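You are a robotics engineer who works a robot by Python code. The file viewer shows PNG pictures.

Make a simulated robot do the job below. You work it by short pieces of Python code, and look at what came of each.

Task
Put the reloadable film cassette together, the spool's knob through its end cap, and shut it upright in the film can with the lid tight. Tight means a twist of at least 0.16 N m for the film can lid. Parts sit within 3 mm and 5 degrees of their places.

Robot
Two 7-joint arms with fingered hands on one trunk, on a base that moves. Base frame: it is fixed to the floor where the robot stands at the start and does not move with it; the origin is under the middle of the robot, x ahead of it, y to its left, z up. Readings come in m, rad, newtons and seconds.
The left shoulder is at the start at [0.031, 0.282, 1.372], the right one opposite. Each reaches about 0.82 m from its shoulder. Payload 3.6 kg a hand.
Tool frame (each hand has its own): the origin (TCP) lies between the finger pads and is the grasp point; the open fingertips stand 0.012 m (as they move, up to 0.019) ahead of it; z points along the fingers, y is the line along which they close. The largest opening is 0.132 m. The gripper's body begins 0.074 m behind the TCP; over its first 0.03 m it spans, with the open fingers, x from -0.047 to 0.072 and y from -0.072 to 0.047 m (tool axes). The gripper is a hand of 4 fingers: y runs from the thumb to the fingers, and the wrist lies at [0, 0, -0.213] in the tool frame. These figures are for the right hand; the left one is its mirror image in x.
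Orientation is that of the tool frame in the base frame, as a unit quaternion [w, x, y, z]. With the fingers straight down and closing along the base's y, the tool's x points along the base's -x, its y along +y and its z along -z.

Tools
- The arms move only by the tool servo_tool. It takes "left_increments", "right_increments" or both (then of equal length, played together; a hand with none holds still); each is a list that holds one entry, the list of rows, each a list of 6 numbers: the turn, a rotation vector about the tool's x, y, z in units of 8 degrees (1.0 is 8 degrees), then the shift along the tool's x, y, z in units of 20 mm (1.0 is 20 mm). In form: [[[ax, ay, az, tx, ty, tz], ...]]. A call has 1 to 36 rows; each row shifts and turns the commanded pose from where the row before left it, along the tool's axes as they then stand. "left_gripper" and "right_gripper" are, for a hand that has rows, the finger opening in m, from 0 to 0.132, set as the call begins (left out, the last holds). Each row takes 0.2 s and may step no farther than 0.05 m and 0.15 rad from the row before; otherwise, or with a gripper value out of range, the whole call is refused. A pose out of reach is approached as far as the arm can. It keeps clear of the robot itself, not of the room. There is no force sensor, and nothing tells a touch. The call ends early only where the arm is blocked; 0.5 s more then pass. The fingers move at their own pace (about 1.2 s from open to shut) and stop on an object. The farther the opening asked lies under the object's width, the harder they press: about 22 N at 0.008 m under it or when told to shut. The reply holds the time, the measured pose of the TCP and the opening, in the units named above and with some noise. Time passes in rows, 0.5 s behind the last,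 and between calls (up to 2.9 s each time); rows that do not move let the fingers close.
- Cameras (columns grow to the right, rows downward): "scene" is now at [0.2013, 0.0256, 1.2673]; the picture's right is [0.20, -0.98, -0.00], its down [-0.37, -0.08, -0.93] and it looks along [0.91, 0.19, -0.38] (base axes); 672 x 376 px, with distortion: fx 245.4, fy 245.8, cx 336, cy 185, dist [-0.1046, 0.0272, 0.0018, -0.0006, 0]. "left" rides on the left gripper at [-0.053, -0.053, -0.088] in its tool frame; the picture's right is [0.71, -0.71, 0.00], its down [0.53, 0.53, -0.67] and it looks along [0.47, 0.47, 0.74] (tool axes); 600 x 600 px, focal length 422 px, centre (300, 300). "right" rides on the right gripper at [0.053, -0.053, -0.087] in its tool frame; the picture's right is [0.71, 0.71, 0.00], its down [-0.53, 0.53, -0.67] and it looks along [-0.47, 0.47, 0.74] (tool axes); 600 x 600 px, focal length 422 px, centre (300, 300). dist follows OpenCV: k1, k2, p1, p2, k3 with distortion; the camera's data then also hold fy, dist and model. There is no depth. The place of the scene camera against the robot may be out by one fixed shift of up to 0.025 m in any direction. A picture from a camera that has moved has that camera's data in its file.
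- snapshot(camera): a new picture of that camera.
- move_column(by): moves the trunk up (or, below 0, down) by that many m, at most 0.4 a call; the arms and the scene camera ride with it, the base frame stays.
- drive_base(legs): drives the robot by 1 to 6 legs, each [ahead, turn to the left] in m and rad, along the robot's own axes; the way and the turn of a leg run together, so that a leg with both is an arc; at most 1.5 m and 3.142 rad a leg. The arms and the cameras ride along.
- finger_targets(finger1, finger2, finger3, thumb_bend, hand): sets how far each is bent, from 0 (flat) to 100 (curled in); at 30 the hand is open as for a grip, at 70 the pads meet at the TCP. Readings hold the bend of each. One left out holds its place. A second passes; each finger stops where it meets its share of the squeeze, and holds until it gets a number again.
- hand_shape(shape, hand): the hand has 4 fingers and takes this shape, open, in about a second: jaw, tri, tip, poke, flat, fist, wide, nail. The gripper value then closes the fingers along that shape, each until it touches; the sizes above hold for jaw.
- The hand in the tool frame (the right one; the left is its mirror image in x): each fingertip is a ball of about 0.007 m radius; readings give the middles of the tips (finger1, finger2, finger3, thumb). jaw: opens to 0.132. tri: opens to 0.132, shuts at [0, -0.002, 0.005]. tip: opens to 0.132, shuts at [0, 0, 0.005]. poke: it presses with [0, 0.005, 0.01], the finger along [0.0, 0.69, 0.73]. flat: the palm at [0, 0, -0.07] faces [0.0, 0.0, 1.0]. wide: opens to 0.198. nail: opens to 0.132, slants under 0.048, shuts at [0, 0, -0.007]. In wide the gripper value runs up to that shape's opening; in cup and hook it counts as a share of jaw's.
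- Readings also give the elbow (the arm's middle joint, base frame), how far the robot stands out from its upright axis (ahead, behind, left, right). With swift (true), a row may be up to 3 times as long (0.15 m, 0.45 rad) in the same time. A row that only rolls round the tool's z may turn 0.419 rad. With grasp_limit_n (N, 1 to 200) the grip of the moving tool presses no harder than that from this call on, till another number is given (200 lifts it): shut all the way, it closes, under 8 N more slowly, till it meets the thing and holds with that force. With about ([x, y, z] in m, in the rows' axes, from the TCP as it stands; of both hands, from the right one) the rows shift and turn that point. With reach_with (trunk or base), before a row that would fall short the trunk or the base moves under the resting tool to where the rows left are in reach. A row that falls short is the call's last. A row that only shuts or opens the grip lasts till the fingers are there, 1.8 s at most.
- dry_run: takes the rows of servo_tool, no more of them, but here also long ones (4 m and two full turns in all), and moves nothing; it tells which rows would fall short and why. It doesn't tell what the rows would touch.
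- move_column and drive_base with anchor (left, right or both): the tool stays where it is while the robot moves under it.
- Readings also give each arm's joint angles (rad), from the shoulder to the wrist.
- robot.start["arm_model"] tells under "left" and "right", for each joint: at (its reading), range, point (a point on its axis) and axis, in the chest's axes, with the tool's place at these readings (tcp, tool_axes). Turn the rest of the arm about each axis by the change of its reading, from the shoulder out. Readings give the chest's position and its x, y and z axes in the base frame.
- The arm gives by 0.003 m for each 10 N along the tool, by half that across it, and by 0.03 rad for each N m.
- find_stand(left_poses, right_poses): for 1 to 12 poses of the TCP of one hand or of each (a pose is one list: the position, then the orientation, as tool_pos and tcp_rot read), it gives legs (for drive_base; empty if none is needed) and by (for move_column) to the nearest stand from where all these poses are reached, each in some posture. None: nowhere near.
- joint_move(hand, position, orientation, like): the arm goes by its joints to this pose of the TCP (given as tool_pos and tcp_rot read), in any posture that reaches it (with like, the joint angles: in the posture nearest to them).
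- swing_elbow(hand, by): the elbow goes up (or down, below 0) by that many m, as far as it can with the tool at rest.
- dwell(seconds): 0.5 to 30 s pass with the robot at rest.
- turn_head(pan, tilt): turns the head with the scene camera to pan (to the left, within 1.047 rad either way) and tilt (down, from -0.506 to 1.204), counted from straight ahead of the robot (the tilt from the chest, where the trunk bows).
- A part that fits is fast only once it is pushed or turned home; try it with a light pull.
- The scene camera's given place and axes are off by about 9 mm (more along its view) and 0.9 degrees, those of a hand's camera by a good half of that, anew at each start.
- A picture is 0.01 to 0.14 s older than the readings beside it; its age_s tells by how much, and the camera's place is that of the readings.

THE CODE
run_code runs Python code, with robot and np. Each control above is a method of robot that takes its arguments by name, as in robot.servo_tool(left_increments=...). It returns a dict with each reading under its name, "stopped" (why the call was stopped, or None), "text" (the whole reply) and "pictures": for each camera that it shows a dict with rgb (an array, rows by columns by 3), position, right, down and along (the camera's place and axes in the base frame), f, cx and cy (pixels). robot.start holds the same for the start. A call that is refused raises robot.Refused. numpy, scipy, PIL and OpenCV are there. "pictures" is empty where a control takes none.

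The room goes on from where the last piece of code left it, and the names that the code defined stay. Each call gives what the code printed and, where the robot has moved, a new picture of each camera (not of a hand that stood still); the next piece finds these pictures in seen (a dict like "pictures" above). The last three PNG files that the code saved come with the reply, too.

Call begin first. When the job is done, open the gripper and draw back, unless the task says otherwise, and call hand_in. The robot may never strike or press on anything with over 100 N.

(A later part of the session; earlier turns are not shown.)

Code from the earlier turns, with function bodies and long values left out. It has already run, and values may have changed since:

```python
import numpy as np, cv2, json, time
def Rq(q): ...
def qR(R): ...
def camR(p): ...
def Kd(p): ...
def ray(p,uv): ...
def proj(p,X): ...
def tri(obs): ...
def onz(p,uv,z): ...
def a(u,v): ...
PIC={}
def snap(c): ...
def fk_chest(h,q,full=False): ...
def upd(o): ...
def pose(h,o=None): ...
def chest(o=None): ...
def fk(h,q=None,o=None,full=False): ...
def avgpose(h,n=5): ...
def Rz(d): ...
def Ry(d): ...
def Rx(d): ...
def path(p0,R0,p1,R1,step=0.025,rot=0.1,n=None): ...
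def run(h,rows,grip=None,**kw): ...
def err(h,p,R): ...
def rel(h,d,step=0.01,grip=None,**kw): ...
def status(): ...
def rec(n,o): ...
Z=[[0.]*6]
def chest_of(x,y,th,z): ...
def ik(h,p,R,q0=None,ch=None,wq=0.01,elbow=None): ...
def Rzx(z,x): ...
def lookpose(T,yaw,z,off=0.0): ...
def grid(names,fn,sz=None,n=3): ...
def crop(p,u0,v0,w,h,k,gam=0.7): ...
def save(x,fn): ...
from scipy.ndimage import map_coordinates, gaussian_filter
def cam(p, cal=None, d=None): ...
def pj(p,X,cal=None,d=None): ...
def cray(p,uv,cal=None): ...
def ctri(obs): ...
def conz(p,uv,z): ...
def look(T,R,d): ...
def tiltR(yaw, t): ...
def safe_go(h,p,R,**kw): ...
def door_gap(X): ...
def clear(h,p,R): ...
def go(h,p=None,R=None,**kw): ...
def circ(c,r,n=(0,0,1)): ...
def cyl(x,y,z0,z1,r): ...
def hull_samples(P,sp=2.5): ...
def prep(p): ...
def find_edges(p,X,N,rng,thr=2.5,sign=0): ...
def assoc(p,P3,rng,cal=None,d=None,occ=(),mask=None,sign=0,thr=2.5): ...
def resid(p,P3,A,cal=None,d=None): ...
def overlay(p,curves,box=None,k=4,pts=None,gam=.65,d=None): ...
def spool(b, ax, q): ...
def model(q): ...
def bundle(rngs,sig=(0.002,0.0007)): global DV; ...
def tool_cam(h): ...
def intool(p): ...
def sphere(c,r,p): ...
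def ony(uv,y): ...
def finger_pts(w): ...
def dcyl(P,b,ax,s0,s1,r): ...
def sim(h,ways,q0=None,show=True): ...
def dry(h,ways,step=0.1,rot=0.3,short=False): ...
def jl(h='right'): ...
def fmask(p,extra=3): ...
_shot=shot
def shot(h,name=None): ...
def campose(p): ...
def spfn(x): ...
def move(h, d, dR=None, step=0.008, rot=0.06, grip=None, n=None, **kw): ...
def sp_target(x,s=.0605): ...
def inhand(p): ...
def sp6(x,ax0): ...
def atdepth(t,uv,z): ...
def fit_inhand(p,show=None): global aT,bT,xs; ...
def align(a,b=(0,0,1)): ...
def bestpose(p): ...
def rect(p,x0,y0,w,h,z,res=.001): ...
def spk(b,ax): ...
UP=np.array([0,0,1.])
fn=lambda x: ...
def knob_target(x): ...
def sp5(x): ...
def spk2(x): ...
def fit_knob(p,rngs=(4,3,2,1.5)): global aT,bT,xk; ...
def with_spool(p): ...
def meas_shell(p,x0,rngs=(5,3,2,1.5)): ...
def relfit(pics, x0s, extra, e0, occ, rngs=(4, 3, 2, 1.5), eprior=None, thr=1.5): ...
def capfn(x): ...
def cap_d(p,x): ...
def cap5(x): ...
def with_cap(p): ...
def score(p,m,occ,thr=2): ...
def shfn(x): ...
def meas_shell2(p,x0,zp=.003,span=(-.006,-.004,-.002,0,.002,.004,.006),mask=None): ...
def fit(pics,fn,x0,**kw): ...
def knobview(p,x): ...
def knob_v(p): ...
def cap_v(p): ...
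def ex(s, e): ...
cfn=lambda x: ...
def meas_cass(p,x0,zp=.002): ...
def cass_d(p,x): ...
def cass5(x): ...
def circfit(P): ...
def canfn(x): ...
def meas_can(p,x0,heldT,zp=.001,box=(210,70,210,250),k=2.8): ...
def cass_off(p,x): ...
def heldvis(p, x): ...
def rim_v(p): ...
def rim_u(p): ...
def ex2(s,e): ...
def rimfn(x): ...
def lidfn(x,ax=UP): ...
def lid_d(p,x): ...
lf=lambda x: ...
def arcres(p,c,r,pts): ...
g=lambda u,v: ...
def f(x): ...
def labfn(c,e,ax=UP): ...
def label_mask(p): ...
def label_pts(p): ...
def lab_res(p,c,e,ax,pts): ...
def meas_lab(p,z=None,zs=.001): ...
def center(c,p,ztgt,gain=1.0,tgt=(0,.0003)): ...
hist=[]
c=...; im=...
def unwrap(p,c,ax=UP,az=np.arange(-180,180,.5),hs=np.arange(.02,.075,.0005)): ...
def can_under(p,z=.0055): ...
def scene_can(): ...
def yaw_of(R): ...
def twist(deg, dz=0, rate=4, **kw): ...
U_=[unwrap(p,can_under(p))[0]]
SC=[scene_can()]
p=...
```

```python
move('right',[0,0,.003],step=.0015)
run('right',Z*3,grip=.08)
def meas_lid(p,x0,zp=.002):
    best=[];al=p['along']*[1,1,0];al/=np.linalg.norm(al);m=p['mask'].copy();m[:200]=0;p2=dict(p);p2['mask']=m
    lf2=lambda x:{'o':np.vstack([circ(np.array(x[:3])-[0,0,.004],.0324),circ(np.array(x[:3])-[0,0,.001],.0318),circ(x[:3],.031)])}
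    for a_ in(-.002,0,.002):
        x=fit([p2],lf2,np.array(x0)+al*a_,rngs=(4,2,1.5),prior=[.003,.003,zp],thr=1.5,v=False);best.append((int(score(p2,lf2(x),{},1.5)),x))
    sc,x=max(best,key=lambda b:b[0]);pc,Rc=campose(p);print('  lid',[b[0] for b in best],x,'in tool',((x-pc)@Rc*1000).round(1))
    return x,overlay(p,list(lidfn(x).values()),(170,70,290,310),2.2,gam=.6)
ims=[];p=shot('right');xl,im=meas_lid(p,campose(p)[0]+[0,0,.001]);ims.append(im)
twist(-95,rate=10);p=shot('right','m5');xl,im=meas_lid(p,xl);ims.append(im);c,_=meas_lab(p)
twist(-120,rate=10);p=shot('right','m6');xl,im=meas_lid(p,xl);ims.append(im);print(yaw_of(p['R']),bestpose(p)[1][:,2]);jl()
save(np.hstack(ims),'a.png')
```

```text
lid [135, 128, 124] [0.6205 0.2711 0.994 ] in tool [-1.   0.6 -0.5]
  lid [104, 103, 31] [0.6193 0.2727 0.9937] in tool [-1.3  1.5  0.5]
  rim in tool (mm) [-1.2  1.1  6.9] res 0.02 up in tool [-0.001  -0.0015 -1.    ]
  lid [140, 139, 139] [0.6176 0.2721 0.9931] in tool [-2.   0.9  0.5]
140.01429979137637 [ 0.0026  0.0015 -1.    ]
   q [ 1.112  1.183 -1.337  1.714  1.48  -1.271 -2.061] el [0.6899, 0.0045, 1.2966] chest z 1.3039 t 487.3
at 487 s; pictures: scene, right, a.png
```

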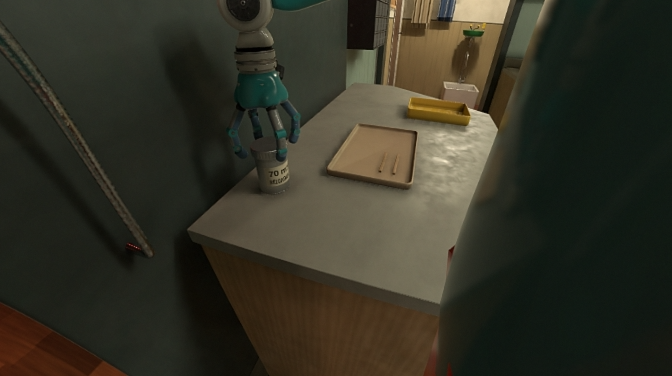

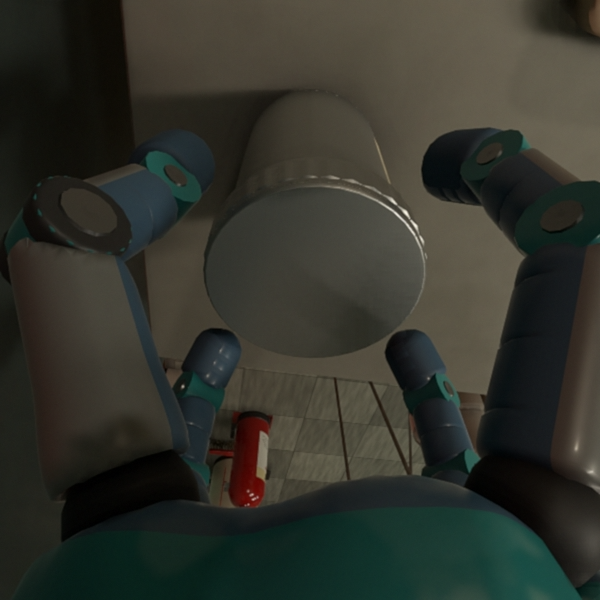

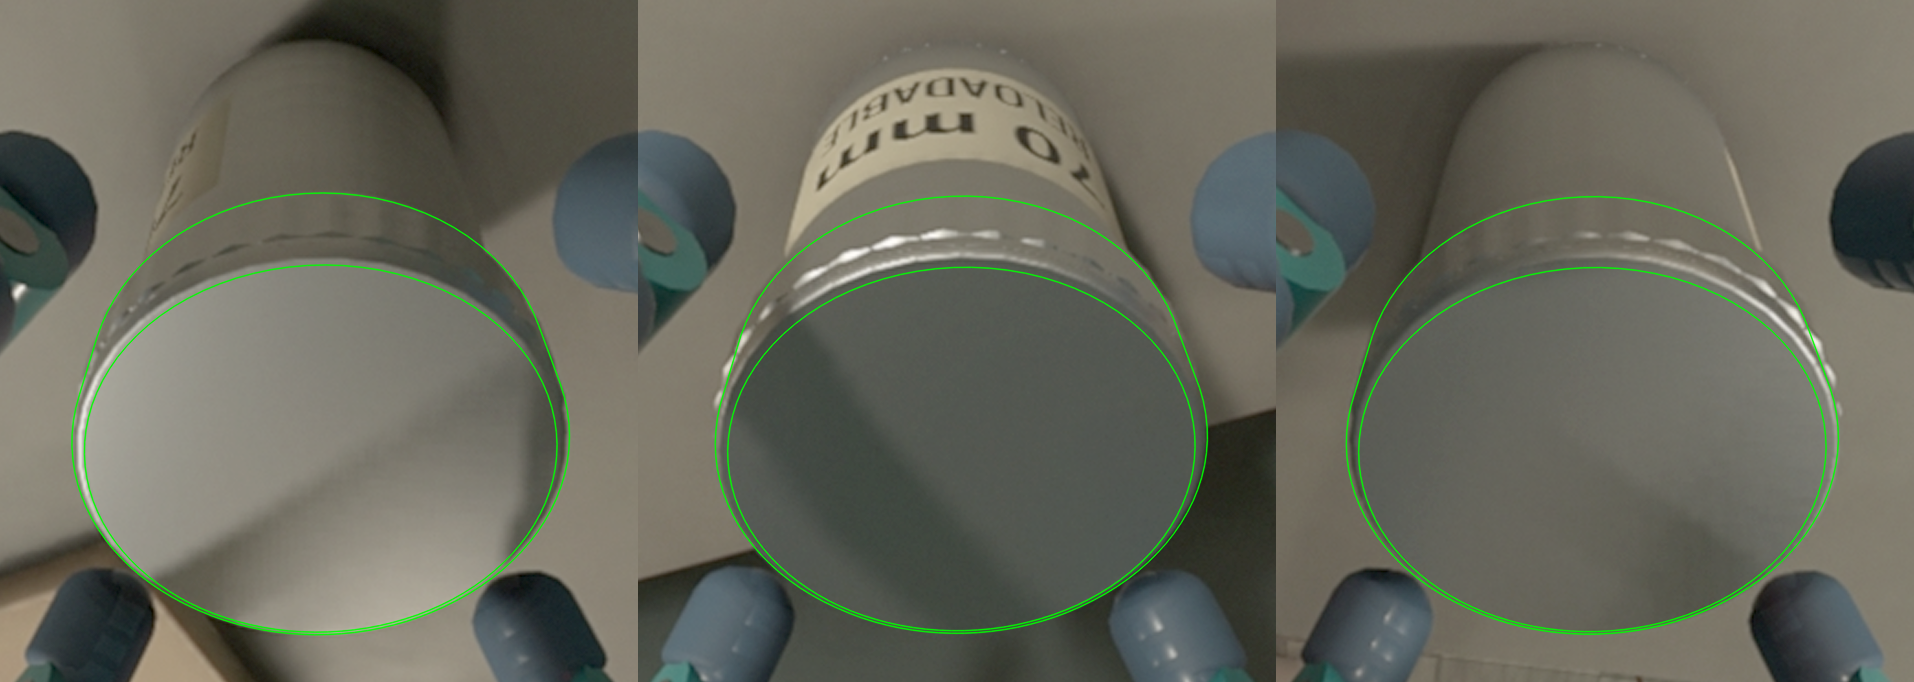

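```python
Rc=bestpose(p)[1];move('right',Rc@[-.0004,-.0004,.001])
o=run('right',Z*4,grip=0.0,grasp_limit_n=22);print(o['right_grip_width'],o['right_fingertips'])
p=shot('right');z0=campose(p)[0][2];y0=yaw_of(campose(p)[1]);print(z0,y0)
move('right',[0,0,-.004],step=.001)
SC=[scene_can()];HP=[];cum=0
for k in range(6):
    o=twist(35,.0003);cum+=35;p=shot('right');SC.append(scene_can());HP.append(p)
    print(cum,'lag %.2f %.2f'%(yaw_of(campose(p)[1])-(y0-cum),yaw_of(p['R'])-(y0-cum)),campose(p)[0],fk('right')[0][2].round(4),(p['tips']*1000).round(1).tolist())
    if o['stopped']: break
grid(SC,'b.png',n=4)
save((255*(np.vstack([unwrap(q,can_under(q,.004))[0] for q in HP])/255)**.6).astype(np.uint8).repeat(2,1),'a.png')
```

```text
0.059 [[0.0366, -0.0002, 0.005], [0.0004, 0.0356, 0.0046], [-0.0358, 0.0001, 0.005], [0.0003, -0.0359, 0.0049]]
0.9926017900659755 140.01306377534775
35 lag 0.45 0.35 [0.6204 0.2723 0.9916] 0.994 [[36.6, -0.2, 5.0], [0.4, 35.6, 4.6], [-35.8, 0.1, 5.0], [0.3, -35.9, 4.9]]
70 lag 0.38 0.29 [0.6206 0.2728 0.9914] 0.9925 [[36.6, -0.2, 5.0], [0.4, 35.6, 4.6], [-35.8, 0.1, 5.0], [0.3, -35.9, 4.9]]
105 lag -0.07 0.01 [0.6196 0.2727 0.9913] 0.9917 [[36.6, -0.2, 5.0], [0.4, 35.6, 4.6], [-35.8, 0.1, 5.0], [0.3, -35.9, 4.9]]
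140 lag 0.02 0.22 [0.6203 0.2721 0.9899] 0.9928 [[36.6, -0.2, 5.0], [0.4, 35.6, 4.6], [-35.8, 0.1, 5.0], [0.3, -35.9, 4.9]]
175 lag -0.06 -0.18 [0.6192 0.2718 0.991 ] 0.9923 [[36.6, -0.2, 5.0], [0.4, 35.6, 4.6], [-35.8, 0.1, 5.0], [0.3, -35.9, 4.9]]
210 lag 0.06 0.19 [0.62   0.2729 0.9904] 0.991 [[36.6, -0.2, 5.0], [0.4, 35.6, 4.6], [-35.8, 0.1, 5.0], [0.3, -35.9, 4.9]]
at 507 s; pictures: scene, right, b.png, a.png
```

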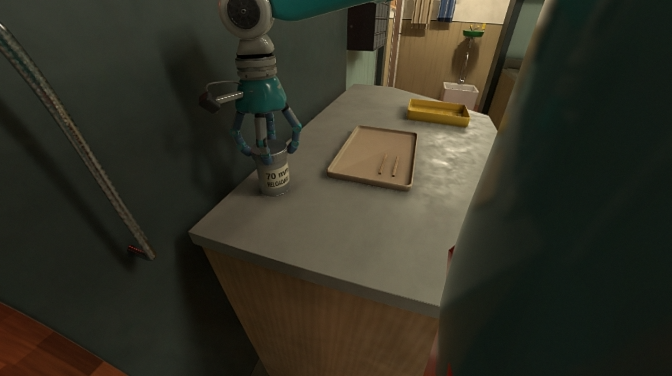

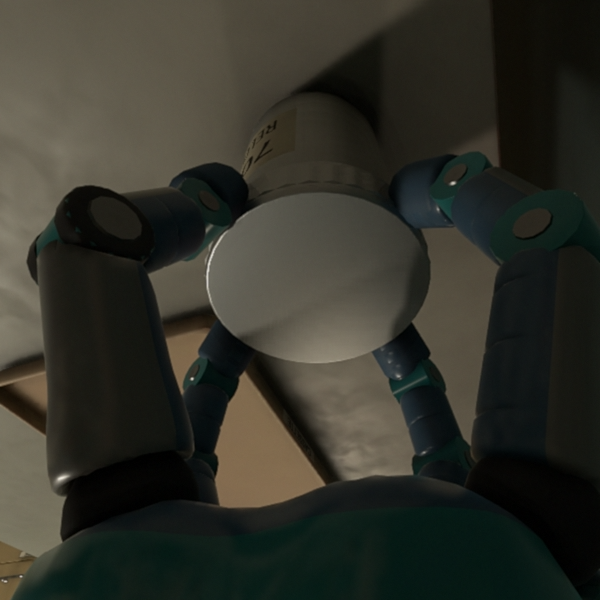

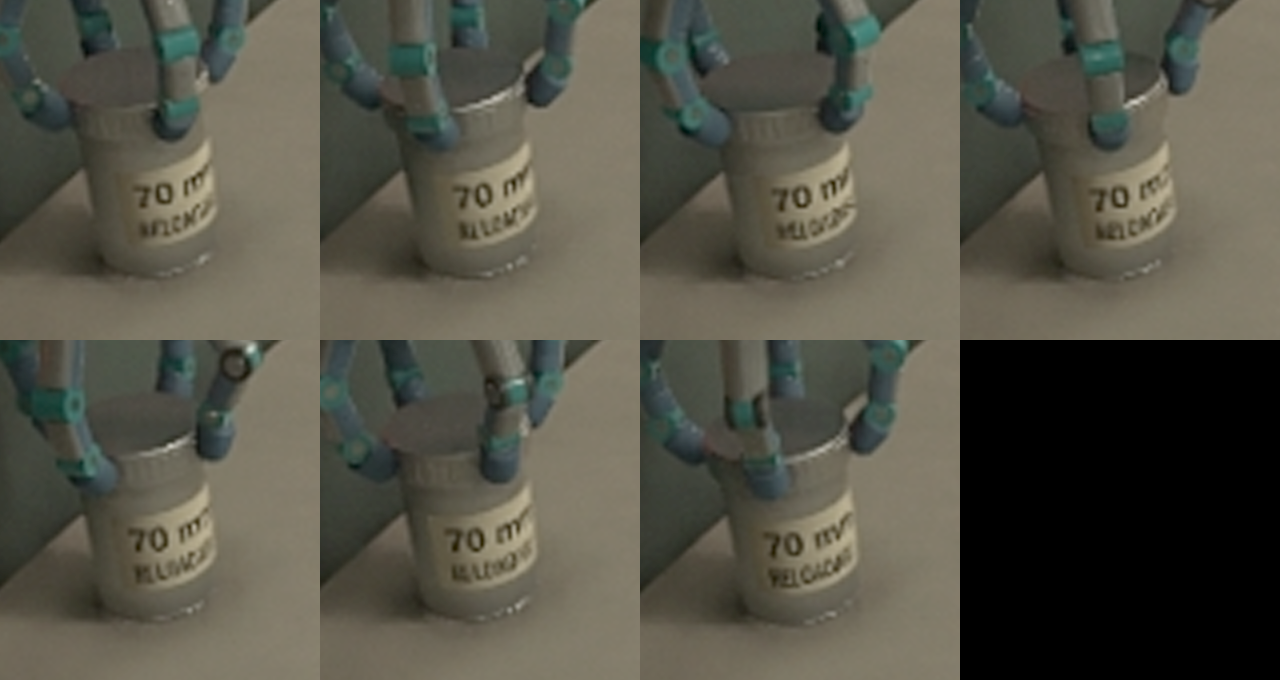

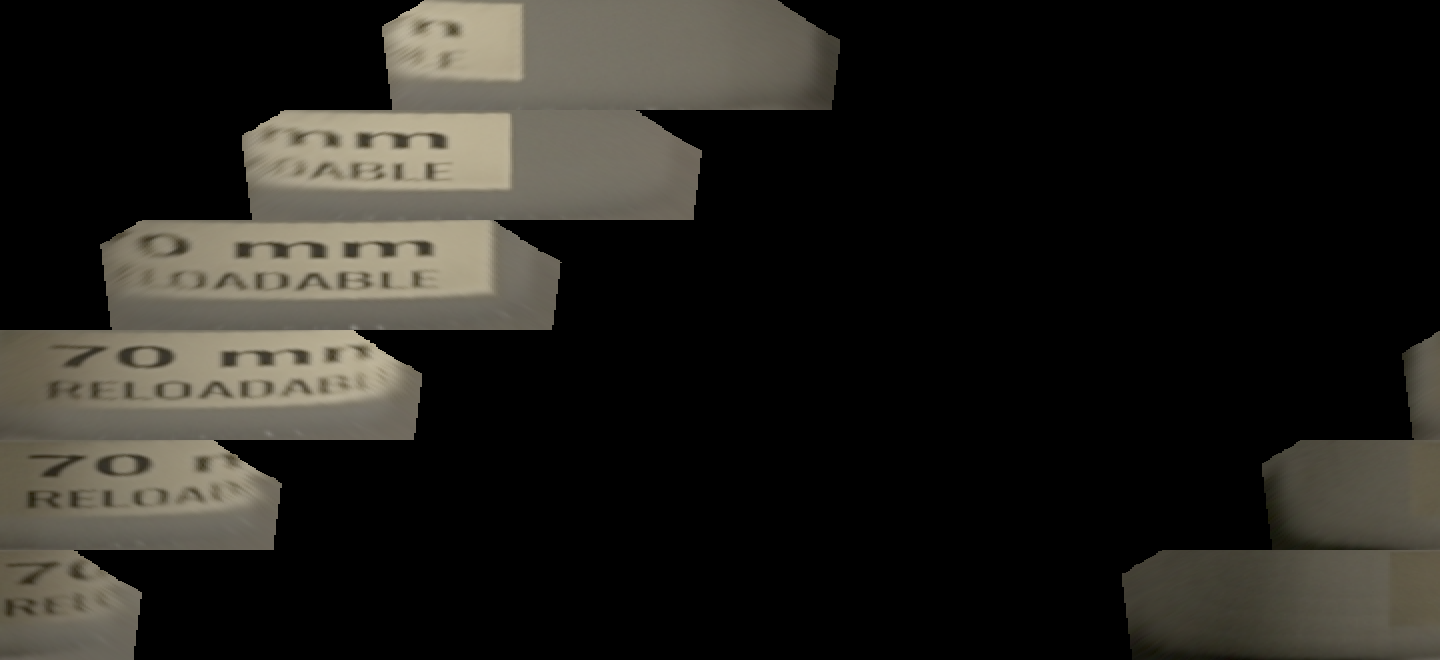

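```python
def regrip(unload,back=210,lim=22):
    global xl,p
    move('right',[0,0,unload],step=.0015)
    run('right',Z*3,grip=.08)
    p=shot('right');xl,im=meas_lid(p,campose(p)[0]+[0,0,.001])
    twist(-90,rate=10);p=shot('right','mm');xl,im=meas_lid(p,xl);c,_=meas_lab(p)
    twist(-(back-90),rate=10);p=shot('right');xl,im=meas_lid(p,xl)
    pc,Rc=campose(p);lt=(xl-pc)@Rc;lat=(lt[0]+lt[1])/2;al=(lt[1]-lt[0])/2;z=lt[2]-al*1.65
    print('  lateral %.1f, top z %.1f'%(lat*1414,z*1000))
    move('right',Rc@[lat,lat,z+.002])
    o=run('right',Z*4,grip=0.0,grasp_limit_n=lim);print(o['right_grip_width'],o['right_fingertips']);p=shot('right')
def stroke(n,deg,dz):
    global SC,HP,p
    y0=yaw_of(campose(p)[1]);SC=[scene_can()];HP=[p];cum=0
    for k in range(n):
        o=twist(deg,dz);cum+=deg;p=shot('right');SC.append(scene_can());HP.append(p)
        print(cum,'lag %.2f %.2f'%(yaw_of(campose(p)[1])-(y0-cum),yaw_of(p['R'])-(y0-cum)),campose(p)[0],fk('right')[0][2].round(4),(p['tips']*1000).round(1).tolist())
        if o['stopped']: break
    grid(SC,'b.png',n=4)
    save((255*(np.vstack([unwrap(q,can_under(q,.003))[0] for q in HP])/255)**.6).astype(np.uint8).repeat(2,1),'a.png')
regrip(.004)
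move('right',[0,0,-.004],step=.001);p=shot('right')
stroke(4,30,.0003)
```

```text
lid [134, 133, 131] [0.6227 0.2714 0.9922] in tool [-0.9  1.6 -0. ]
  lid [64, 68, 23] [0.6222 0.2758 0.9911] in tool [-3.8  1.6  1.7]
  rim in tool (mm) [-2.3  0.9  5.5] res 0.02 up in tool [-0.0006 -0.0014 -1.    ]
  lid [86, 13, 85] [0.6187 0.2721 0.9914] in tool [-1.6  0.6  1.8]
  lateral -0.7, top z -0.1
0.0592 [[0.0379, -0.0004, 0.0044], [-0.0001, 0.036, 0.0045], [-0.0343, 0.0, 0.0052], [0.0008, -0.0359, 0.0047]]
30 lag -0.08 0.02 [0.6212 0.273  0.9898] 0.992 [[37.9, -0.4, 4.4], [-0.1, 36.0, 4.5], [-34.3, 0.0, 5.2], [0.8, -35.9, 4.7]]
60 lag 0.20 0.10 [0.6212 0.2727 0.9898] 0.9899 [[37.9, -0.4, 4.4], [-0.1, 36.0, 4.5], [-34.3, 0.0, 5.2], [0.8, -35.9, 4.7]]
90 lag -0.10 -0.14 [0.6206 0.2727 0.9889] 0.99 [[37.9, -0.4, 4.4], [-0.1, 36.0, 4.5], [-34.3, 0.0, 5.2], [0.8, -35.9, 4.7]]
120 lag 0.03 0.20 [0.6199 0.2711 0.9896] 0.9891 [[37.9, -0.4, 4.4], [-0.1, 36.0, 4.5], [-34.3, 0.0, 5.2], [0.8, -35.9, 4.7]]
at 531 s; pictures: scene, right, b.png, a.png
```

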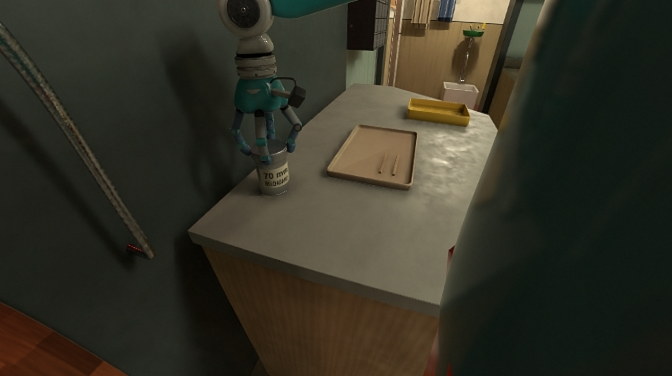

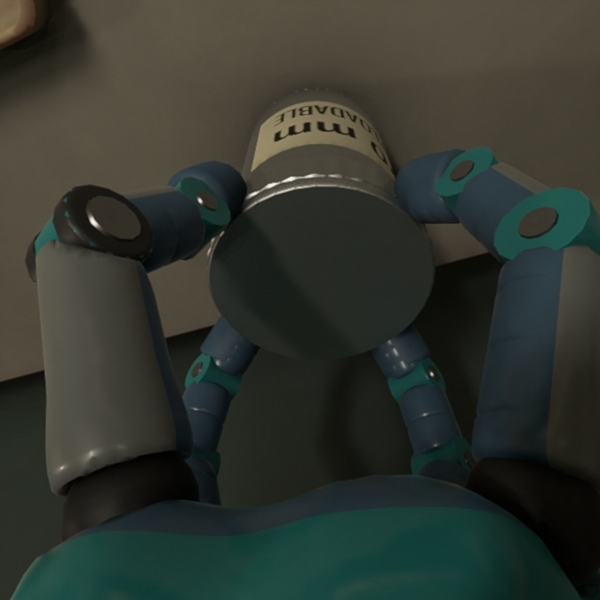

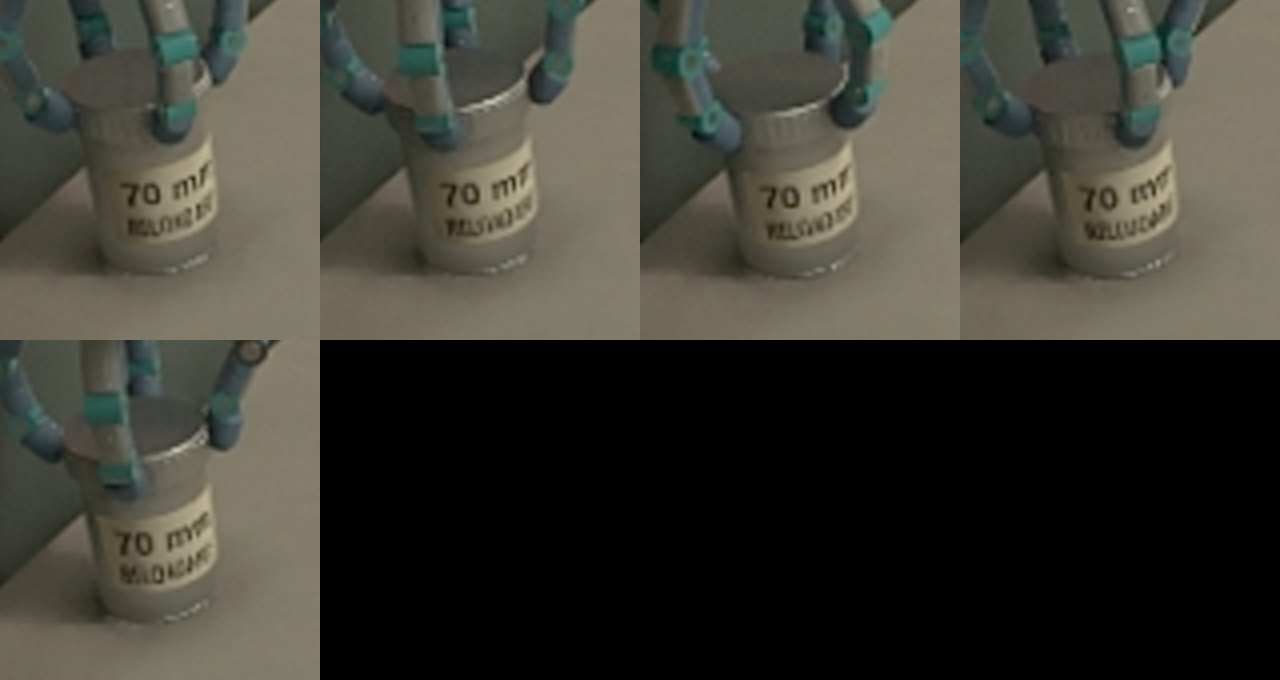

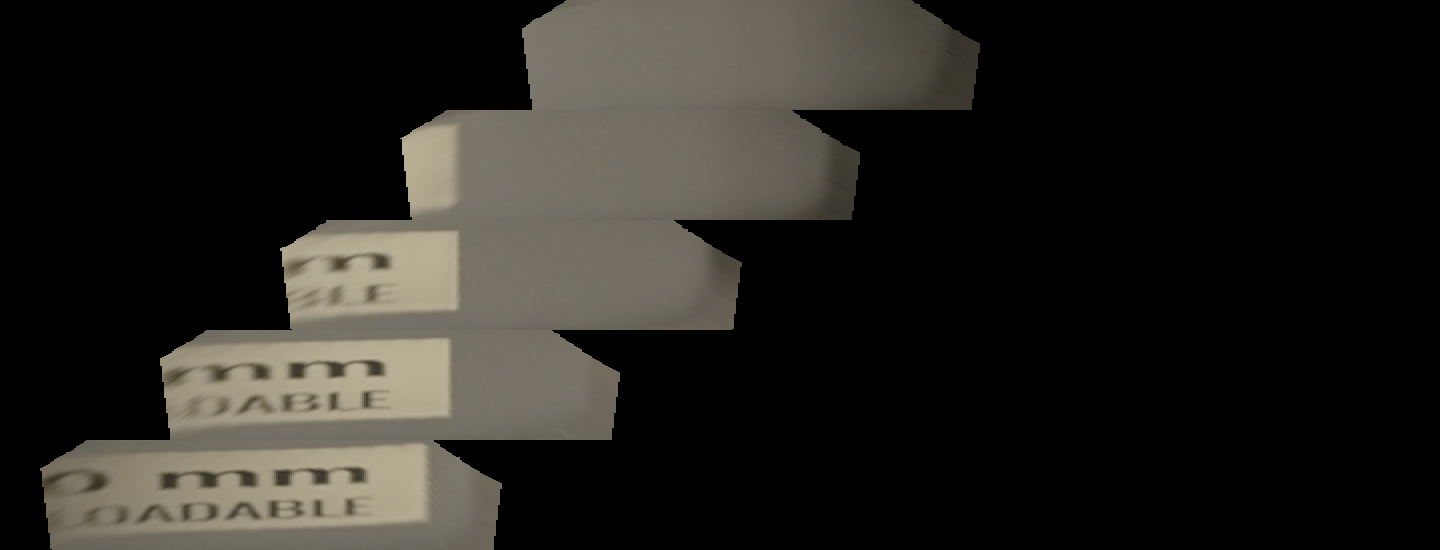

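```python
stroke(4,22,.0002)
```

```text
22 lag 0.20 0.16 [0.6204 0.2722 0.9897] 0.9892 [[37.9, -0.4, 4.4], [-0.1, 36.0, 4.5], [-34.3, 0.0, 5.2], [0.8, -35.9, 4.7]]
44 lag -0.07 -0.02 [0.6205 0.2747 0.9893] 0.9908 [[37.9, -0.4, 4.4], [-0.1, 36.0, 4.5], [-34.0, 0.5, 4.1], [0.8, -35.9, 4.7]]
66 lag -0.08 -0.13 [0.6177 0.2735 0.9891] 0.9905 [[37.9, -0.4, 4.4], [-0.1, 36.0, 4.5], [-34.0, 0.5, 4.1], [0.8, -35.9, 4.7]]
88 lag 0.03 0.15 [0.6194 0.2736 0.989 ] 0.9908 [[37.9, -0.4, 4.4], [-0.1, 36.0, 4.5], [-34.0, 0.5, 4.1], [0.8, -35.9, 4.7]]
at 540 s; pictures: scene, right, b.png, a.png
```

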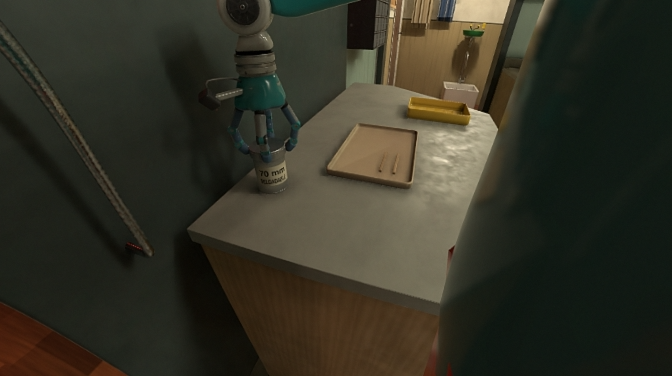

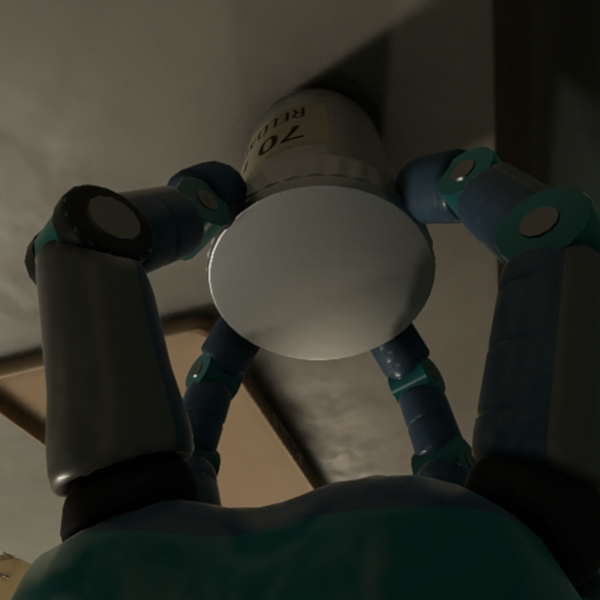

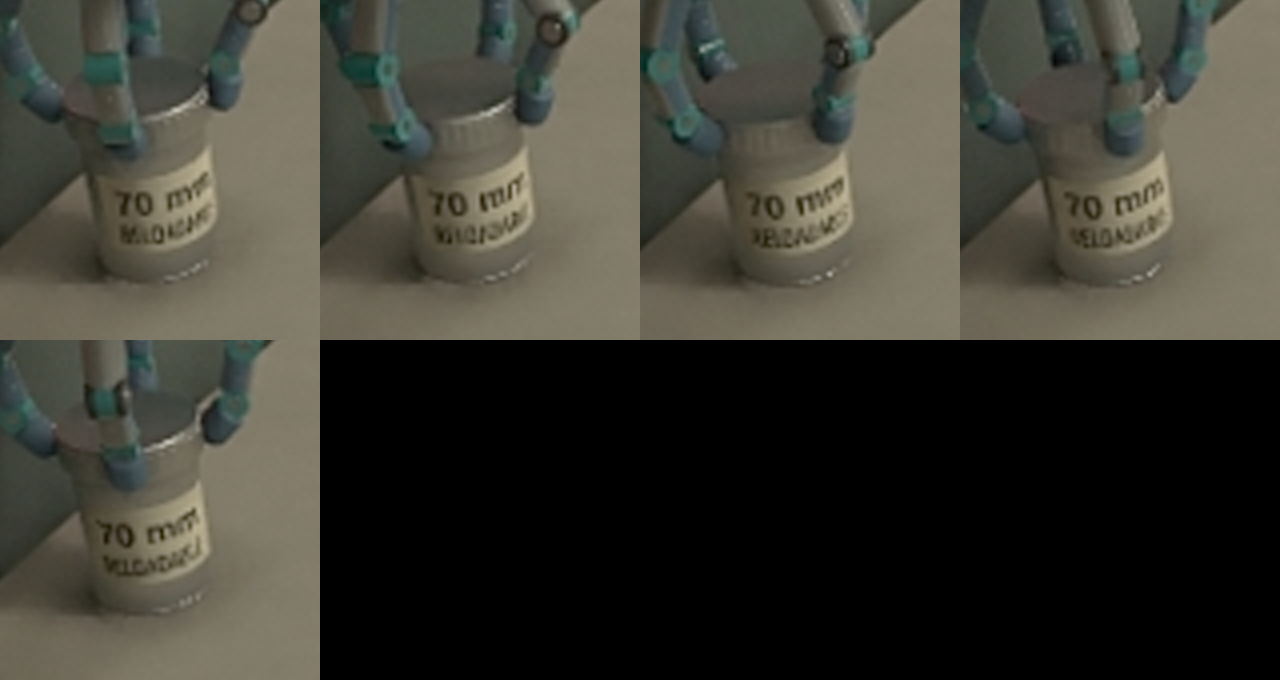

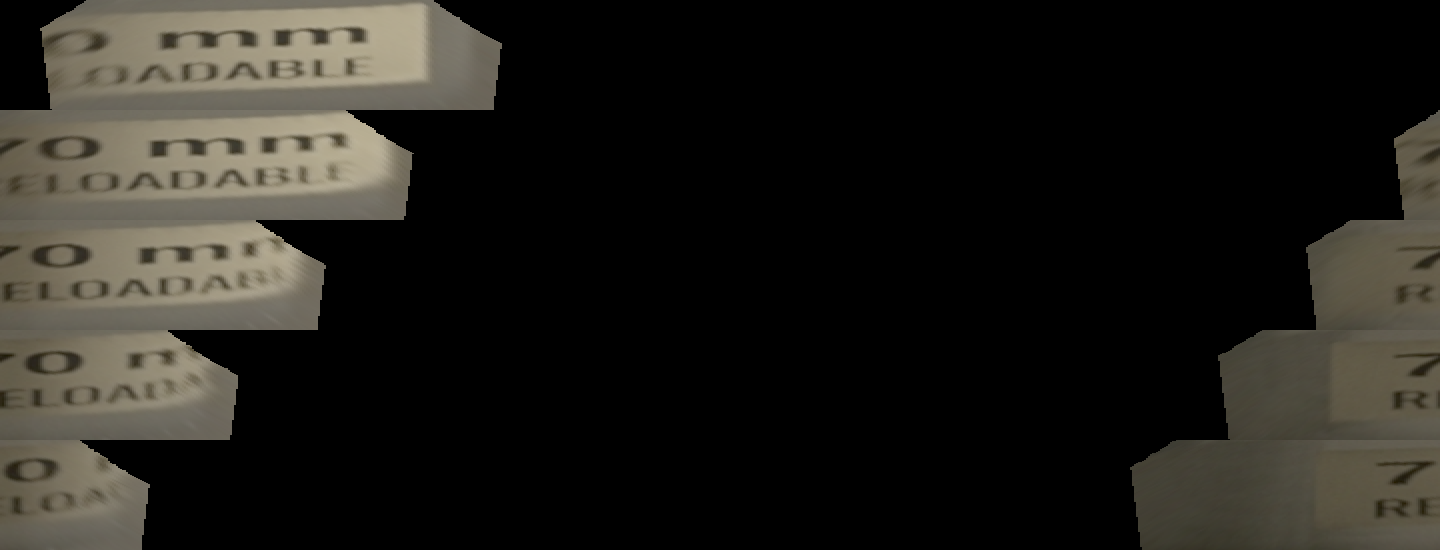

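```python
status()
```

```text
left [0.0211, 0.3144, 0.8984] [0.0, -0.558, 0.83, -0.001] w 0.03 jaw [61.0, 61.0, 61.0, 61.0] q [0.403, 0.815, -0.955, 2.231, -2.354, 1.677, -0.344] elbow [-0.2684, 0.3074, 1.1022]
right [0.6197, 0.2729, 0.9887] [-0.002, 0.557, 0.83, 0.001] w 0.0596 jaw [51.0, 53.0, 54.0, 52.0] q [1.028, 1.159, -1.223, 1.698, 1.435, -1.325, 1.552] elbow [0.6921, -0.0004, 1.2754]
base [0.119, -0.0186, 1.181] chest [0.1221, -0.0183, 1.3046] out [0.512, 0.258, 0.556, 0.588] t 540.3
at 540 s; pictures: none, as the robot has not moved
```

```python
regrip(.004)
move('right',[0,0,-.004],step=.001);p=shot('right')
stroke(7,30,.0001)
```

```text
lid [143, 115, 72] [0.6205 0.2751 0.9898] in tool [ 1.5  0.4 -0.3]
  lid [26, 111, 115] [0.6209 0.2765 0.9901] in tool [-1.6  4.1 -0.5]
  rim in tool (mm) [-1.9  4.1  3.5] res 0.02 up in tool [-0.0031  0.0002 -1.    ]
  lid [22, 51, 139] [0.6172 0.2748 0.9902] in tool [-4.1 -0.3 -0.5]
  lateral -3.1, top z -3.7
0.06 [[0.0368, -0.0005, 0.0053], [0.0, 0.037, 0.0052], [-0.0359, 0.0004, 0.005], [-0.0008, -0.0361, 0.0055]]
30 lag 0.22 0.06 [0.62   0.2768 0.9901] 0.9918 [[36.8, -0.5, 5.3], [0.0, 37.0, 5.2], [-35.9, 0.4, 5.0], [0.0, -34.8, 5.0]]
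60 lag 0.27 0.34 [0.6198 0.2759 0.9913] 0.9918 [[36.8, -0.5, 5.3], [0.0, 37.0, 5.2], [-35.9, 0.4, 5.0], [0.0, -34.8, 5.0]]
90 lag 0.29 0.14 [0.6184 0.2756 0.9909] 0.9916 [[36.8, -0.5, 5.3], [0.0, 37.0, 5.2], [-35.9, 0.4, 5.0], [0.0, -34.8, 5.0]]
120 lag 0.33 0.19 [0.6176 0.2769 0.9897] 0.9929 [[36.8, -0.5, 5.3], [0.0, 37.0, 5.2], [-35.9, 0.4, 5.0], [0.0, -34.8, 5.0]]
150 lag 0.28 0.36 [0.6189 0.2746 0.9907] 0.9926 [[36.8, -0.5, 5.3], [0.0, 37.0, 5.2], [-35.9, 0.4, 5.0], [0.0, -34.8, 5.0]]
180 lag 0.25 0.34 [0.6188 0.278  0.9919] 0.9912 [[36.2, 0.3, 4.3], [0.0, 37.0, 5.2], [-35.9, 0.4, 5.0], [0.0, -34.8, 5.0]]
210 lag 0.36 0.31 [0.6203 0.277  0.9909] 0.9914 [[36.2, 0.3, 4.3], [0.0, 37.0, 5.2], [-35.9, 0.4, 5.0], [0.0, -34.8, 5.0]]
at 572 s; pictures: scene, right, b.png, a.png
```

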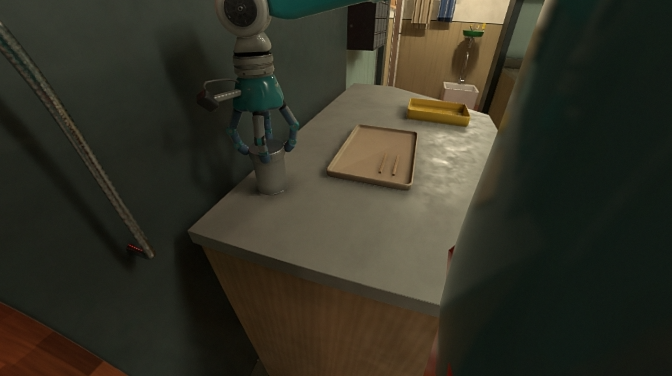

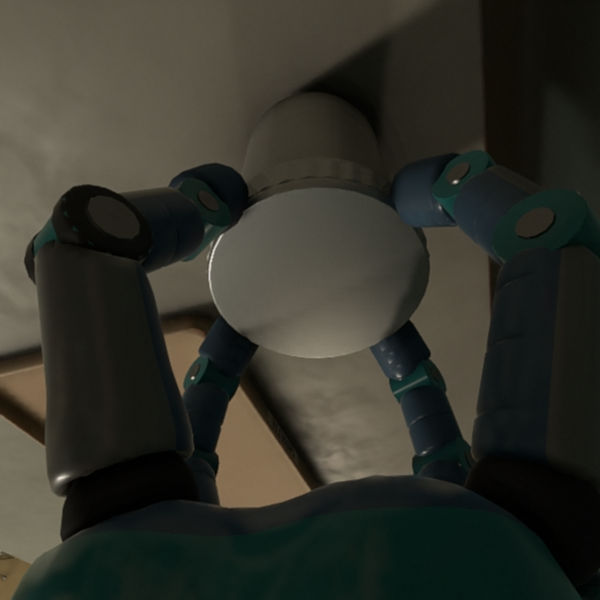

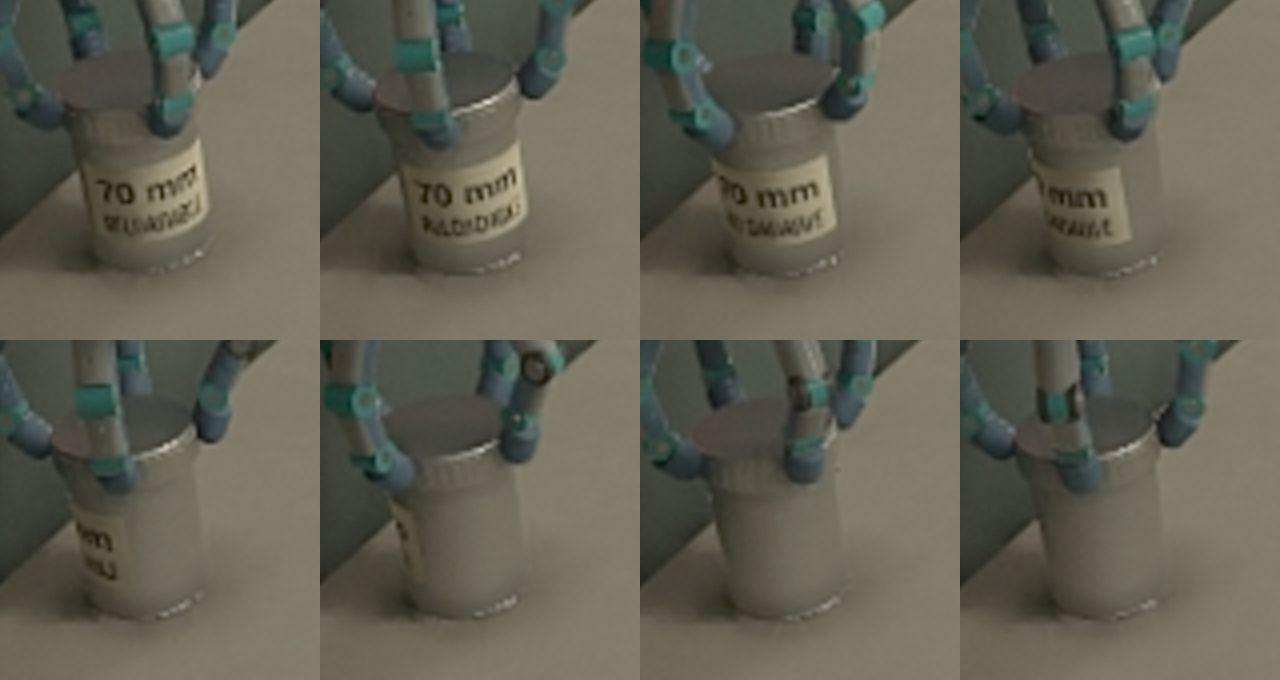

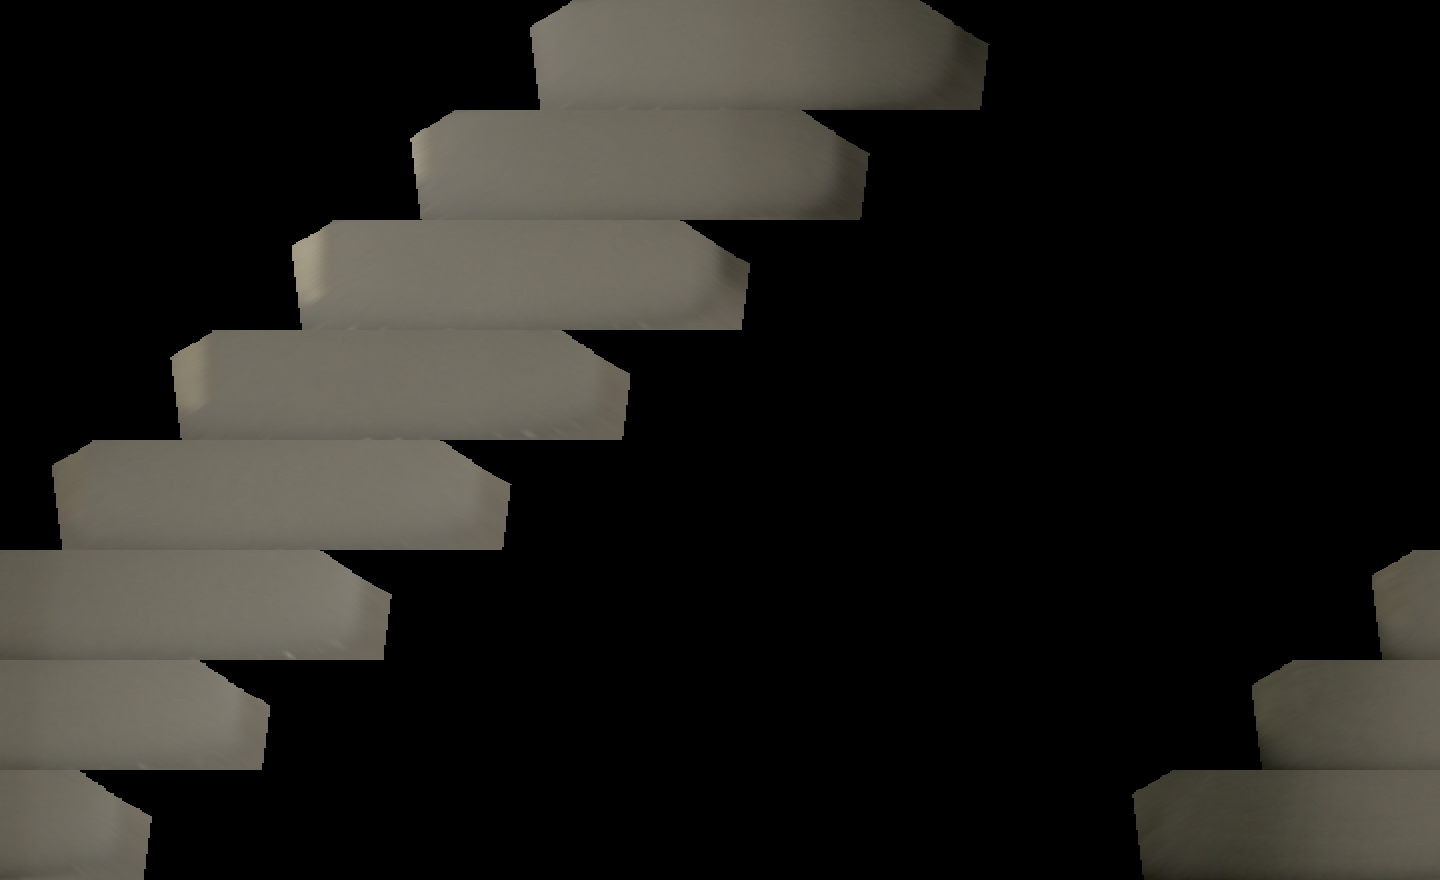

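```python
def avgyaw(n=6):
    ys=[];zs=[]
    for i in range(n):
        q=_shot('right',None);ys.append(yaw_of(campose(q)[1]));zs.append(campose(q)[0])
    return np.mean(ys),np.std(ys),np.mean(zs,0)
print('loaded',avgyaw())
move('right',[0,0,.004],step=.001)
print('unpressed',avgyaw())
run('right',Z*3,grip=.08)
print('open',avgyaw())
twist(-216,rate=10)
twist(6,rate=2)
print('open, wound back',avgyaw())
p=shot('right');xl,im=meas_lid(p,campose(p)[0]+[0,0,-.002]);save(im,'a.png')
status()
```

```text
loaded (np.float64(-67.68478640432514), np.float64(0.001907630895426438), array([0.6203, 0.277 , 0.9909]))
unpressed (np.float64(-67.74206862329706), np.float64(0.00690203766215632), array([0.6211, 0.2761, 0.9916]))
open (np.float64(-67.77166047154647), np.float64(0.0014191325717117687), array([0.6206, 0.2768, 0.9921]))
open, wound back (np.float64(141.9720553376383), np.float64(0.008812196496494652), array([0.6207, 0.2757, 0.9925]))
  lid [135, 137, 144] [0.6192 0.2766 0.9902] in tool [-1.7  0.2  2.3]
left [0.0214, 0.3146, 0.8984] [0.0, -0.558, 0.83, -0.001] w 0.03 jaw [61.0, 61.0, 61.0, 61.0] q [0.398, 0.812, -0.962, 2.218, -2.365, 1.665, -0.349] elbow [-0.2683, 0.3058, 1.1051]
right [0.6182, 0.2754, 0.9917] [0.0, 0.946, -0.325, 0.001] w 0.0787 jaw [46.0, 46.0, 46.0, 45.0] q [1.103, 1.162, -1.33, 1.688, 1.473, -1.274, -2.103] elbow [0.6913, 0.0072, 1.2946]
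base [0.119, -0.0186, 1.181] chest [0.121, -0.0168, 1.3086] out [0.533, 0.258, 0.556, 0.587] t 593.2
at 593 s; pictures: scene, right, a.png
```

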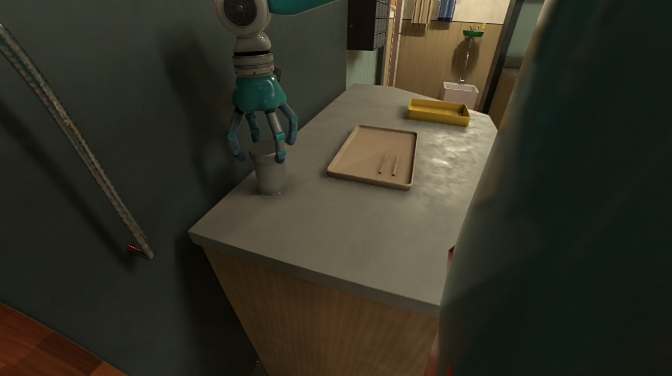

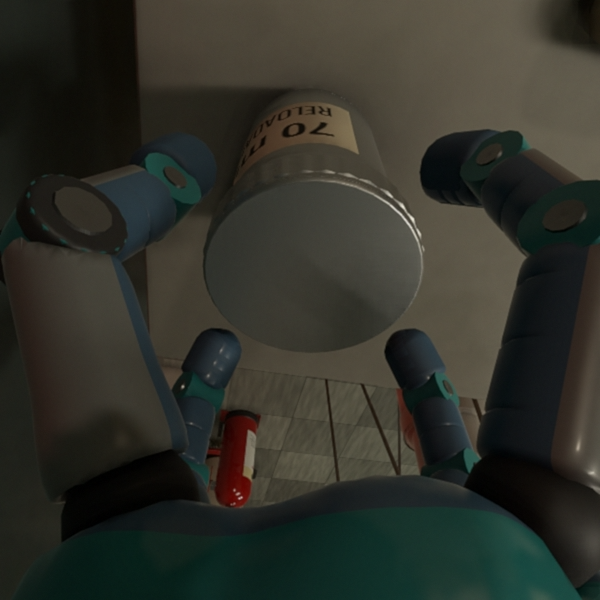

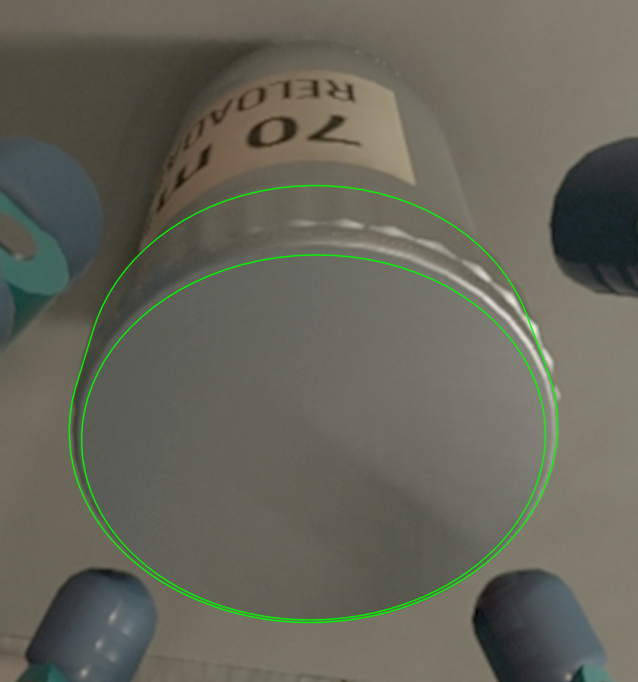

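```python
pc,Rc=campose(p)
move('right',Rc@[-.0008,-.0006,.002],step=.001)
o=run('right',Z*4,grip=0.0,grasp_limit_n=22);print(o['right_grip_width'],o['right_fingertips'])
p=shot('right');P0=p;print('gripped',campose(p)[0],yaw_of(campose(p)[1]),fk('right')[0])
move('right',[0,0,-.005],step=.001);p=shot('right');P1=p;print('5',campose(p)[0],yaw_of(campose(p)[1]),fk('right')[0],(p['tips']*1000).round(1).tolist())
move('right',[0,0,-.003],step=.001);p=shot('right');P2=p;print('8',campose(p)[0],yaw_of(campose(p)[1]),fk('right')[0],(p['tips']*1000).round(1).tolist())
from PIL import Image
def cr(q,box=(190,70,260,300),s=2):
    x,y,w,h=box;im=(255*(q['rgb'][y:y+h,x:x+w]/255)**.7).astype(np.uint8)
    return np.array(Image.fromarray(im).resize((w*s,h*s),Image.BICUBIC))
save(np.hstack([cr(q) for q in(P0,P1,P2)]),'a.png')
```

```text
0.0601 [[0.0376, 0.0, 0.0051], [0.0004, 0.0352, 0.005], [-0.0352, -0.0002, 0.0051], [-0.0001, -0.036, 0.0037]]
gripped [0.619  0.2777 0.99  ] 141.9379191163334 [0.6168 0.2779 0.9908]
5 [0.6193 0.2768 0.9893] 141.93060438882884 [0.6176 0.2768 0.9906] [[37.6, 0.0, 5.1], [0.4, 35.2, 5.0], [-35.0, 0.7, 3.3], [-0.1, -36.0, 3.7]]
8 [0.6195 0.2768 0.989 ] 141.9646443066465 [0.6177 0.2764 0.99  ] [[37.1, 0.2, 4.6], [0.4, 35.2, 5.0], [-35.0, 0.7, 3.3], [-0.1, -36.0, 3.7]]
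at 599 s; pictures: scene, right, a.png
```

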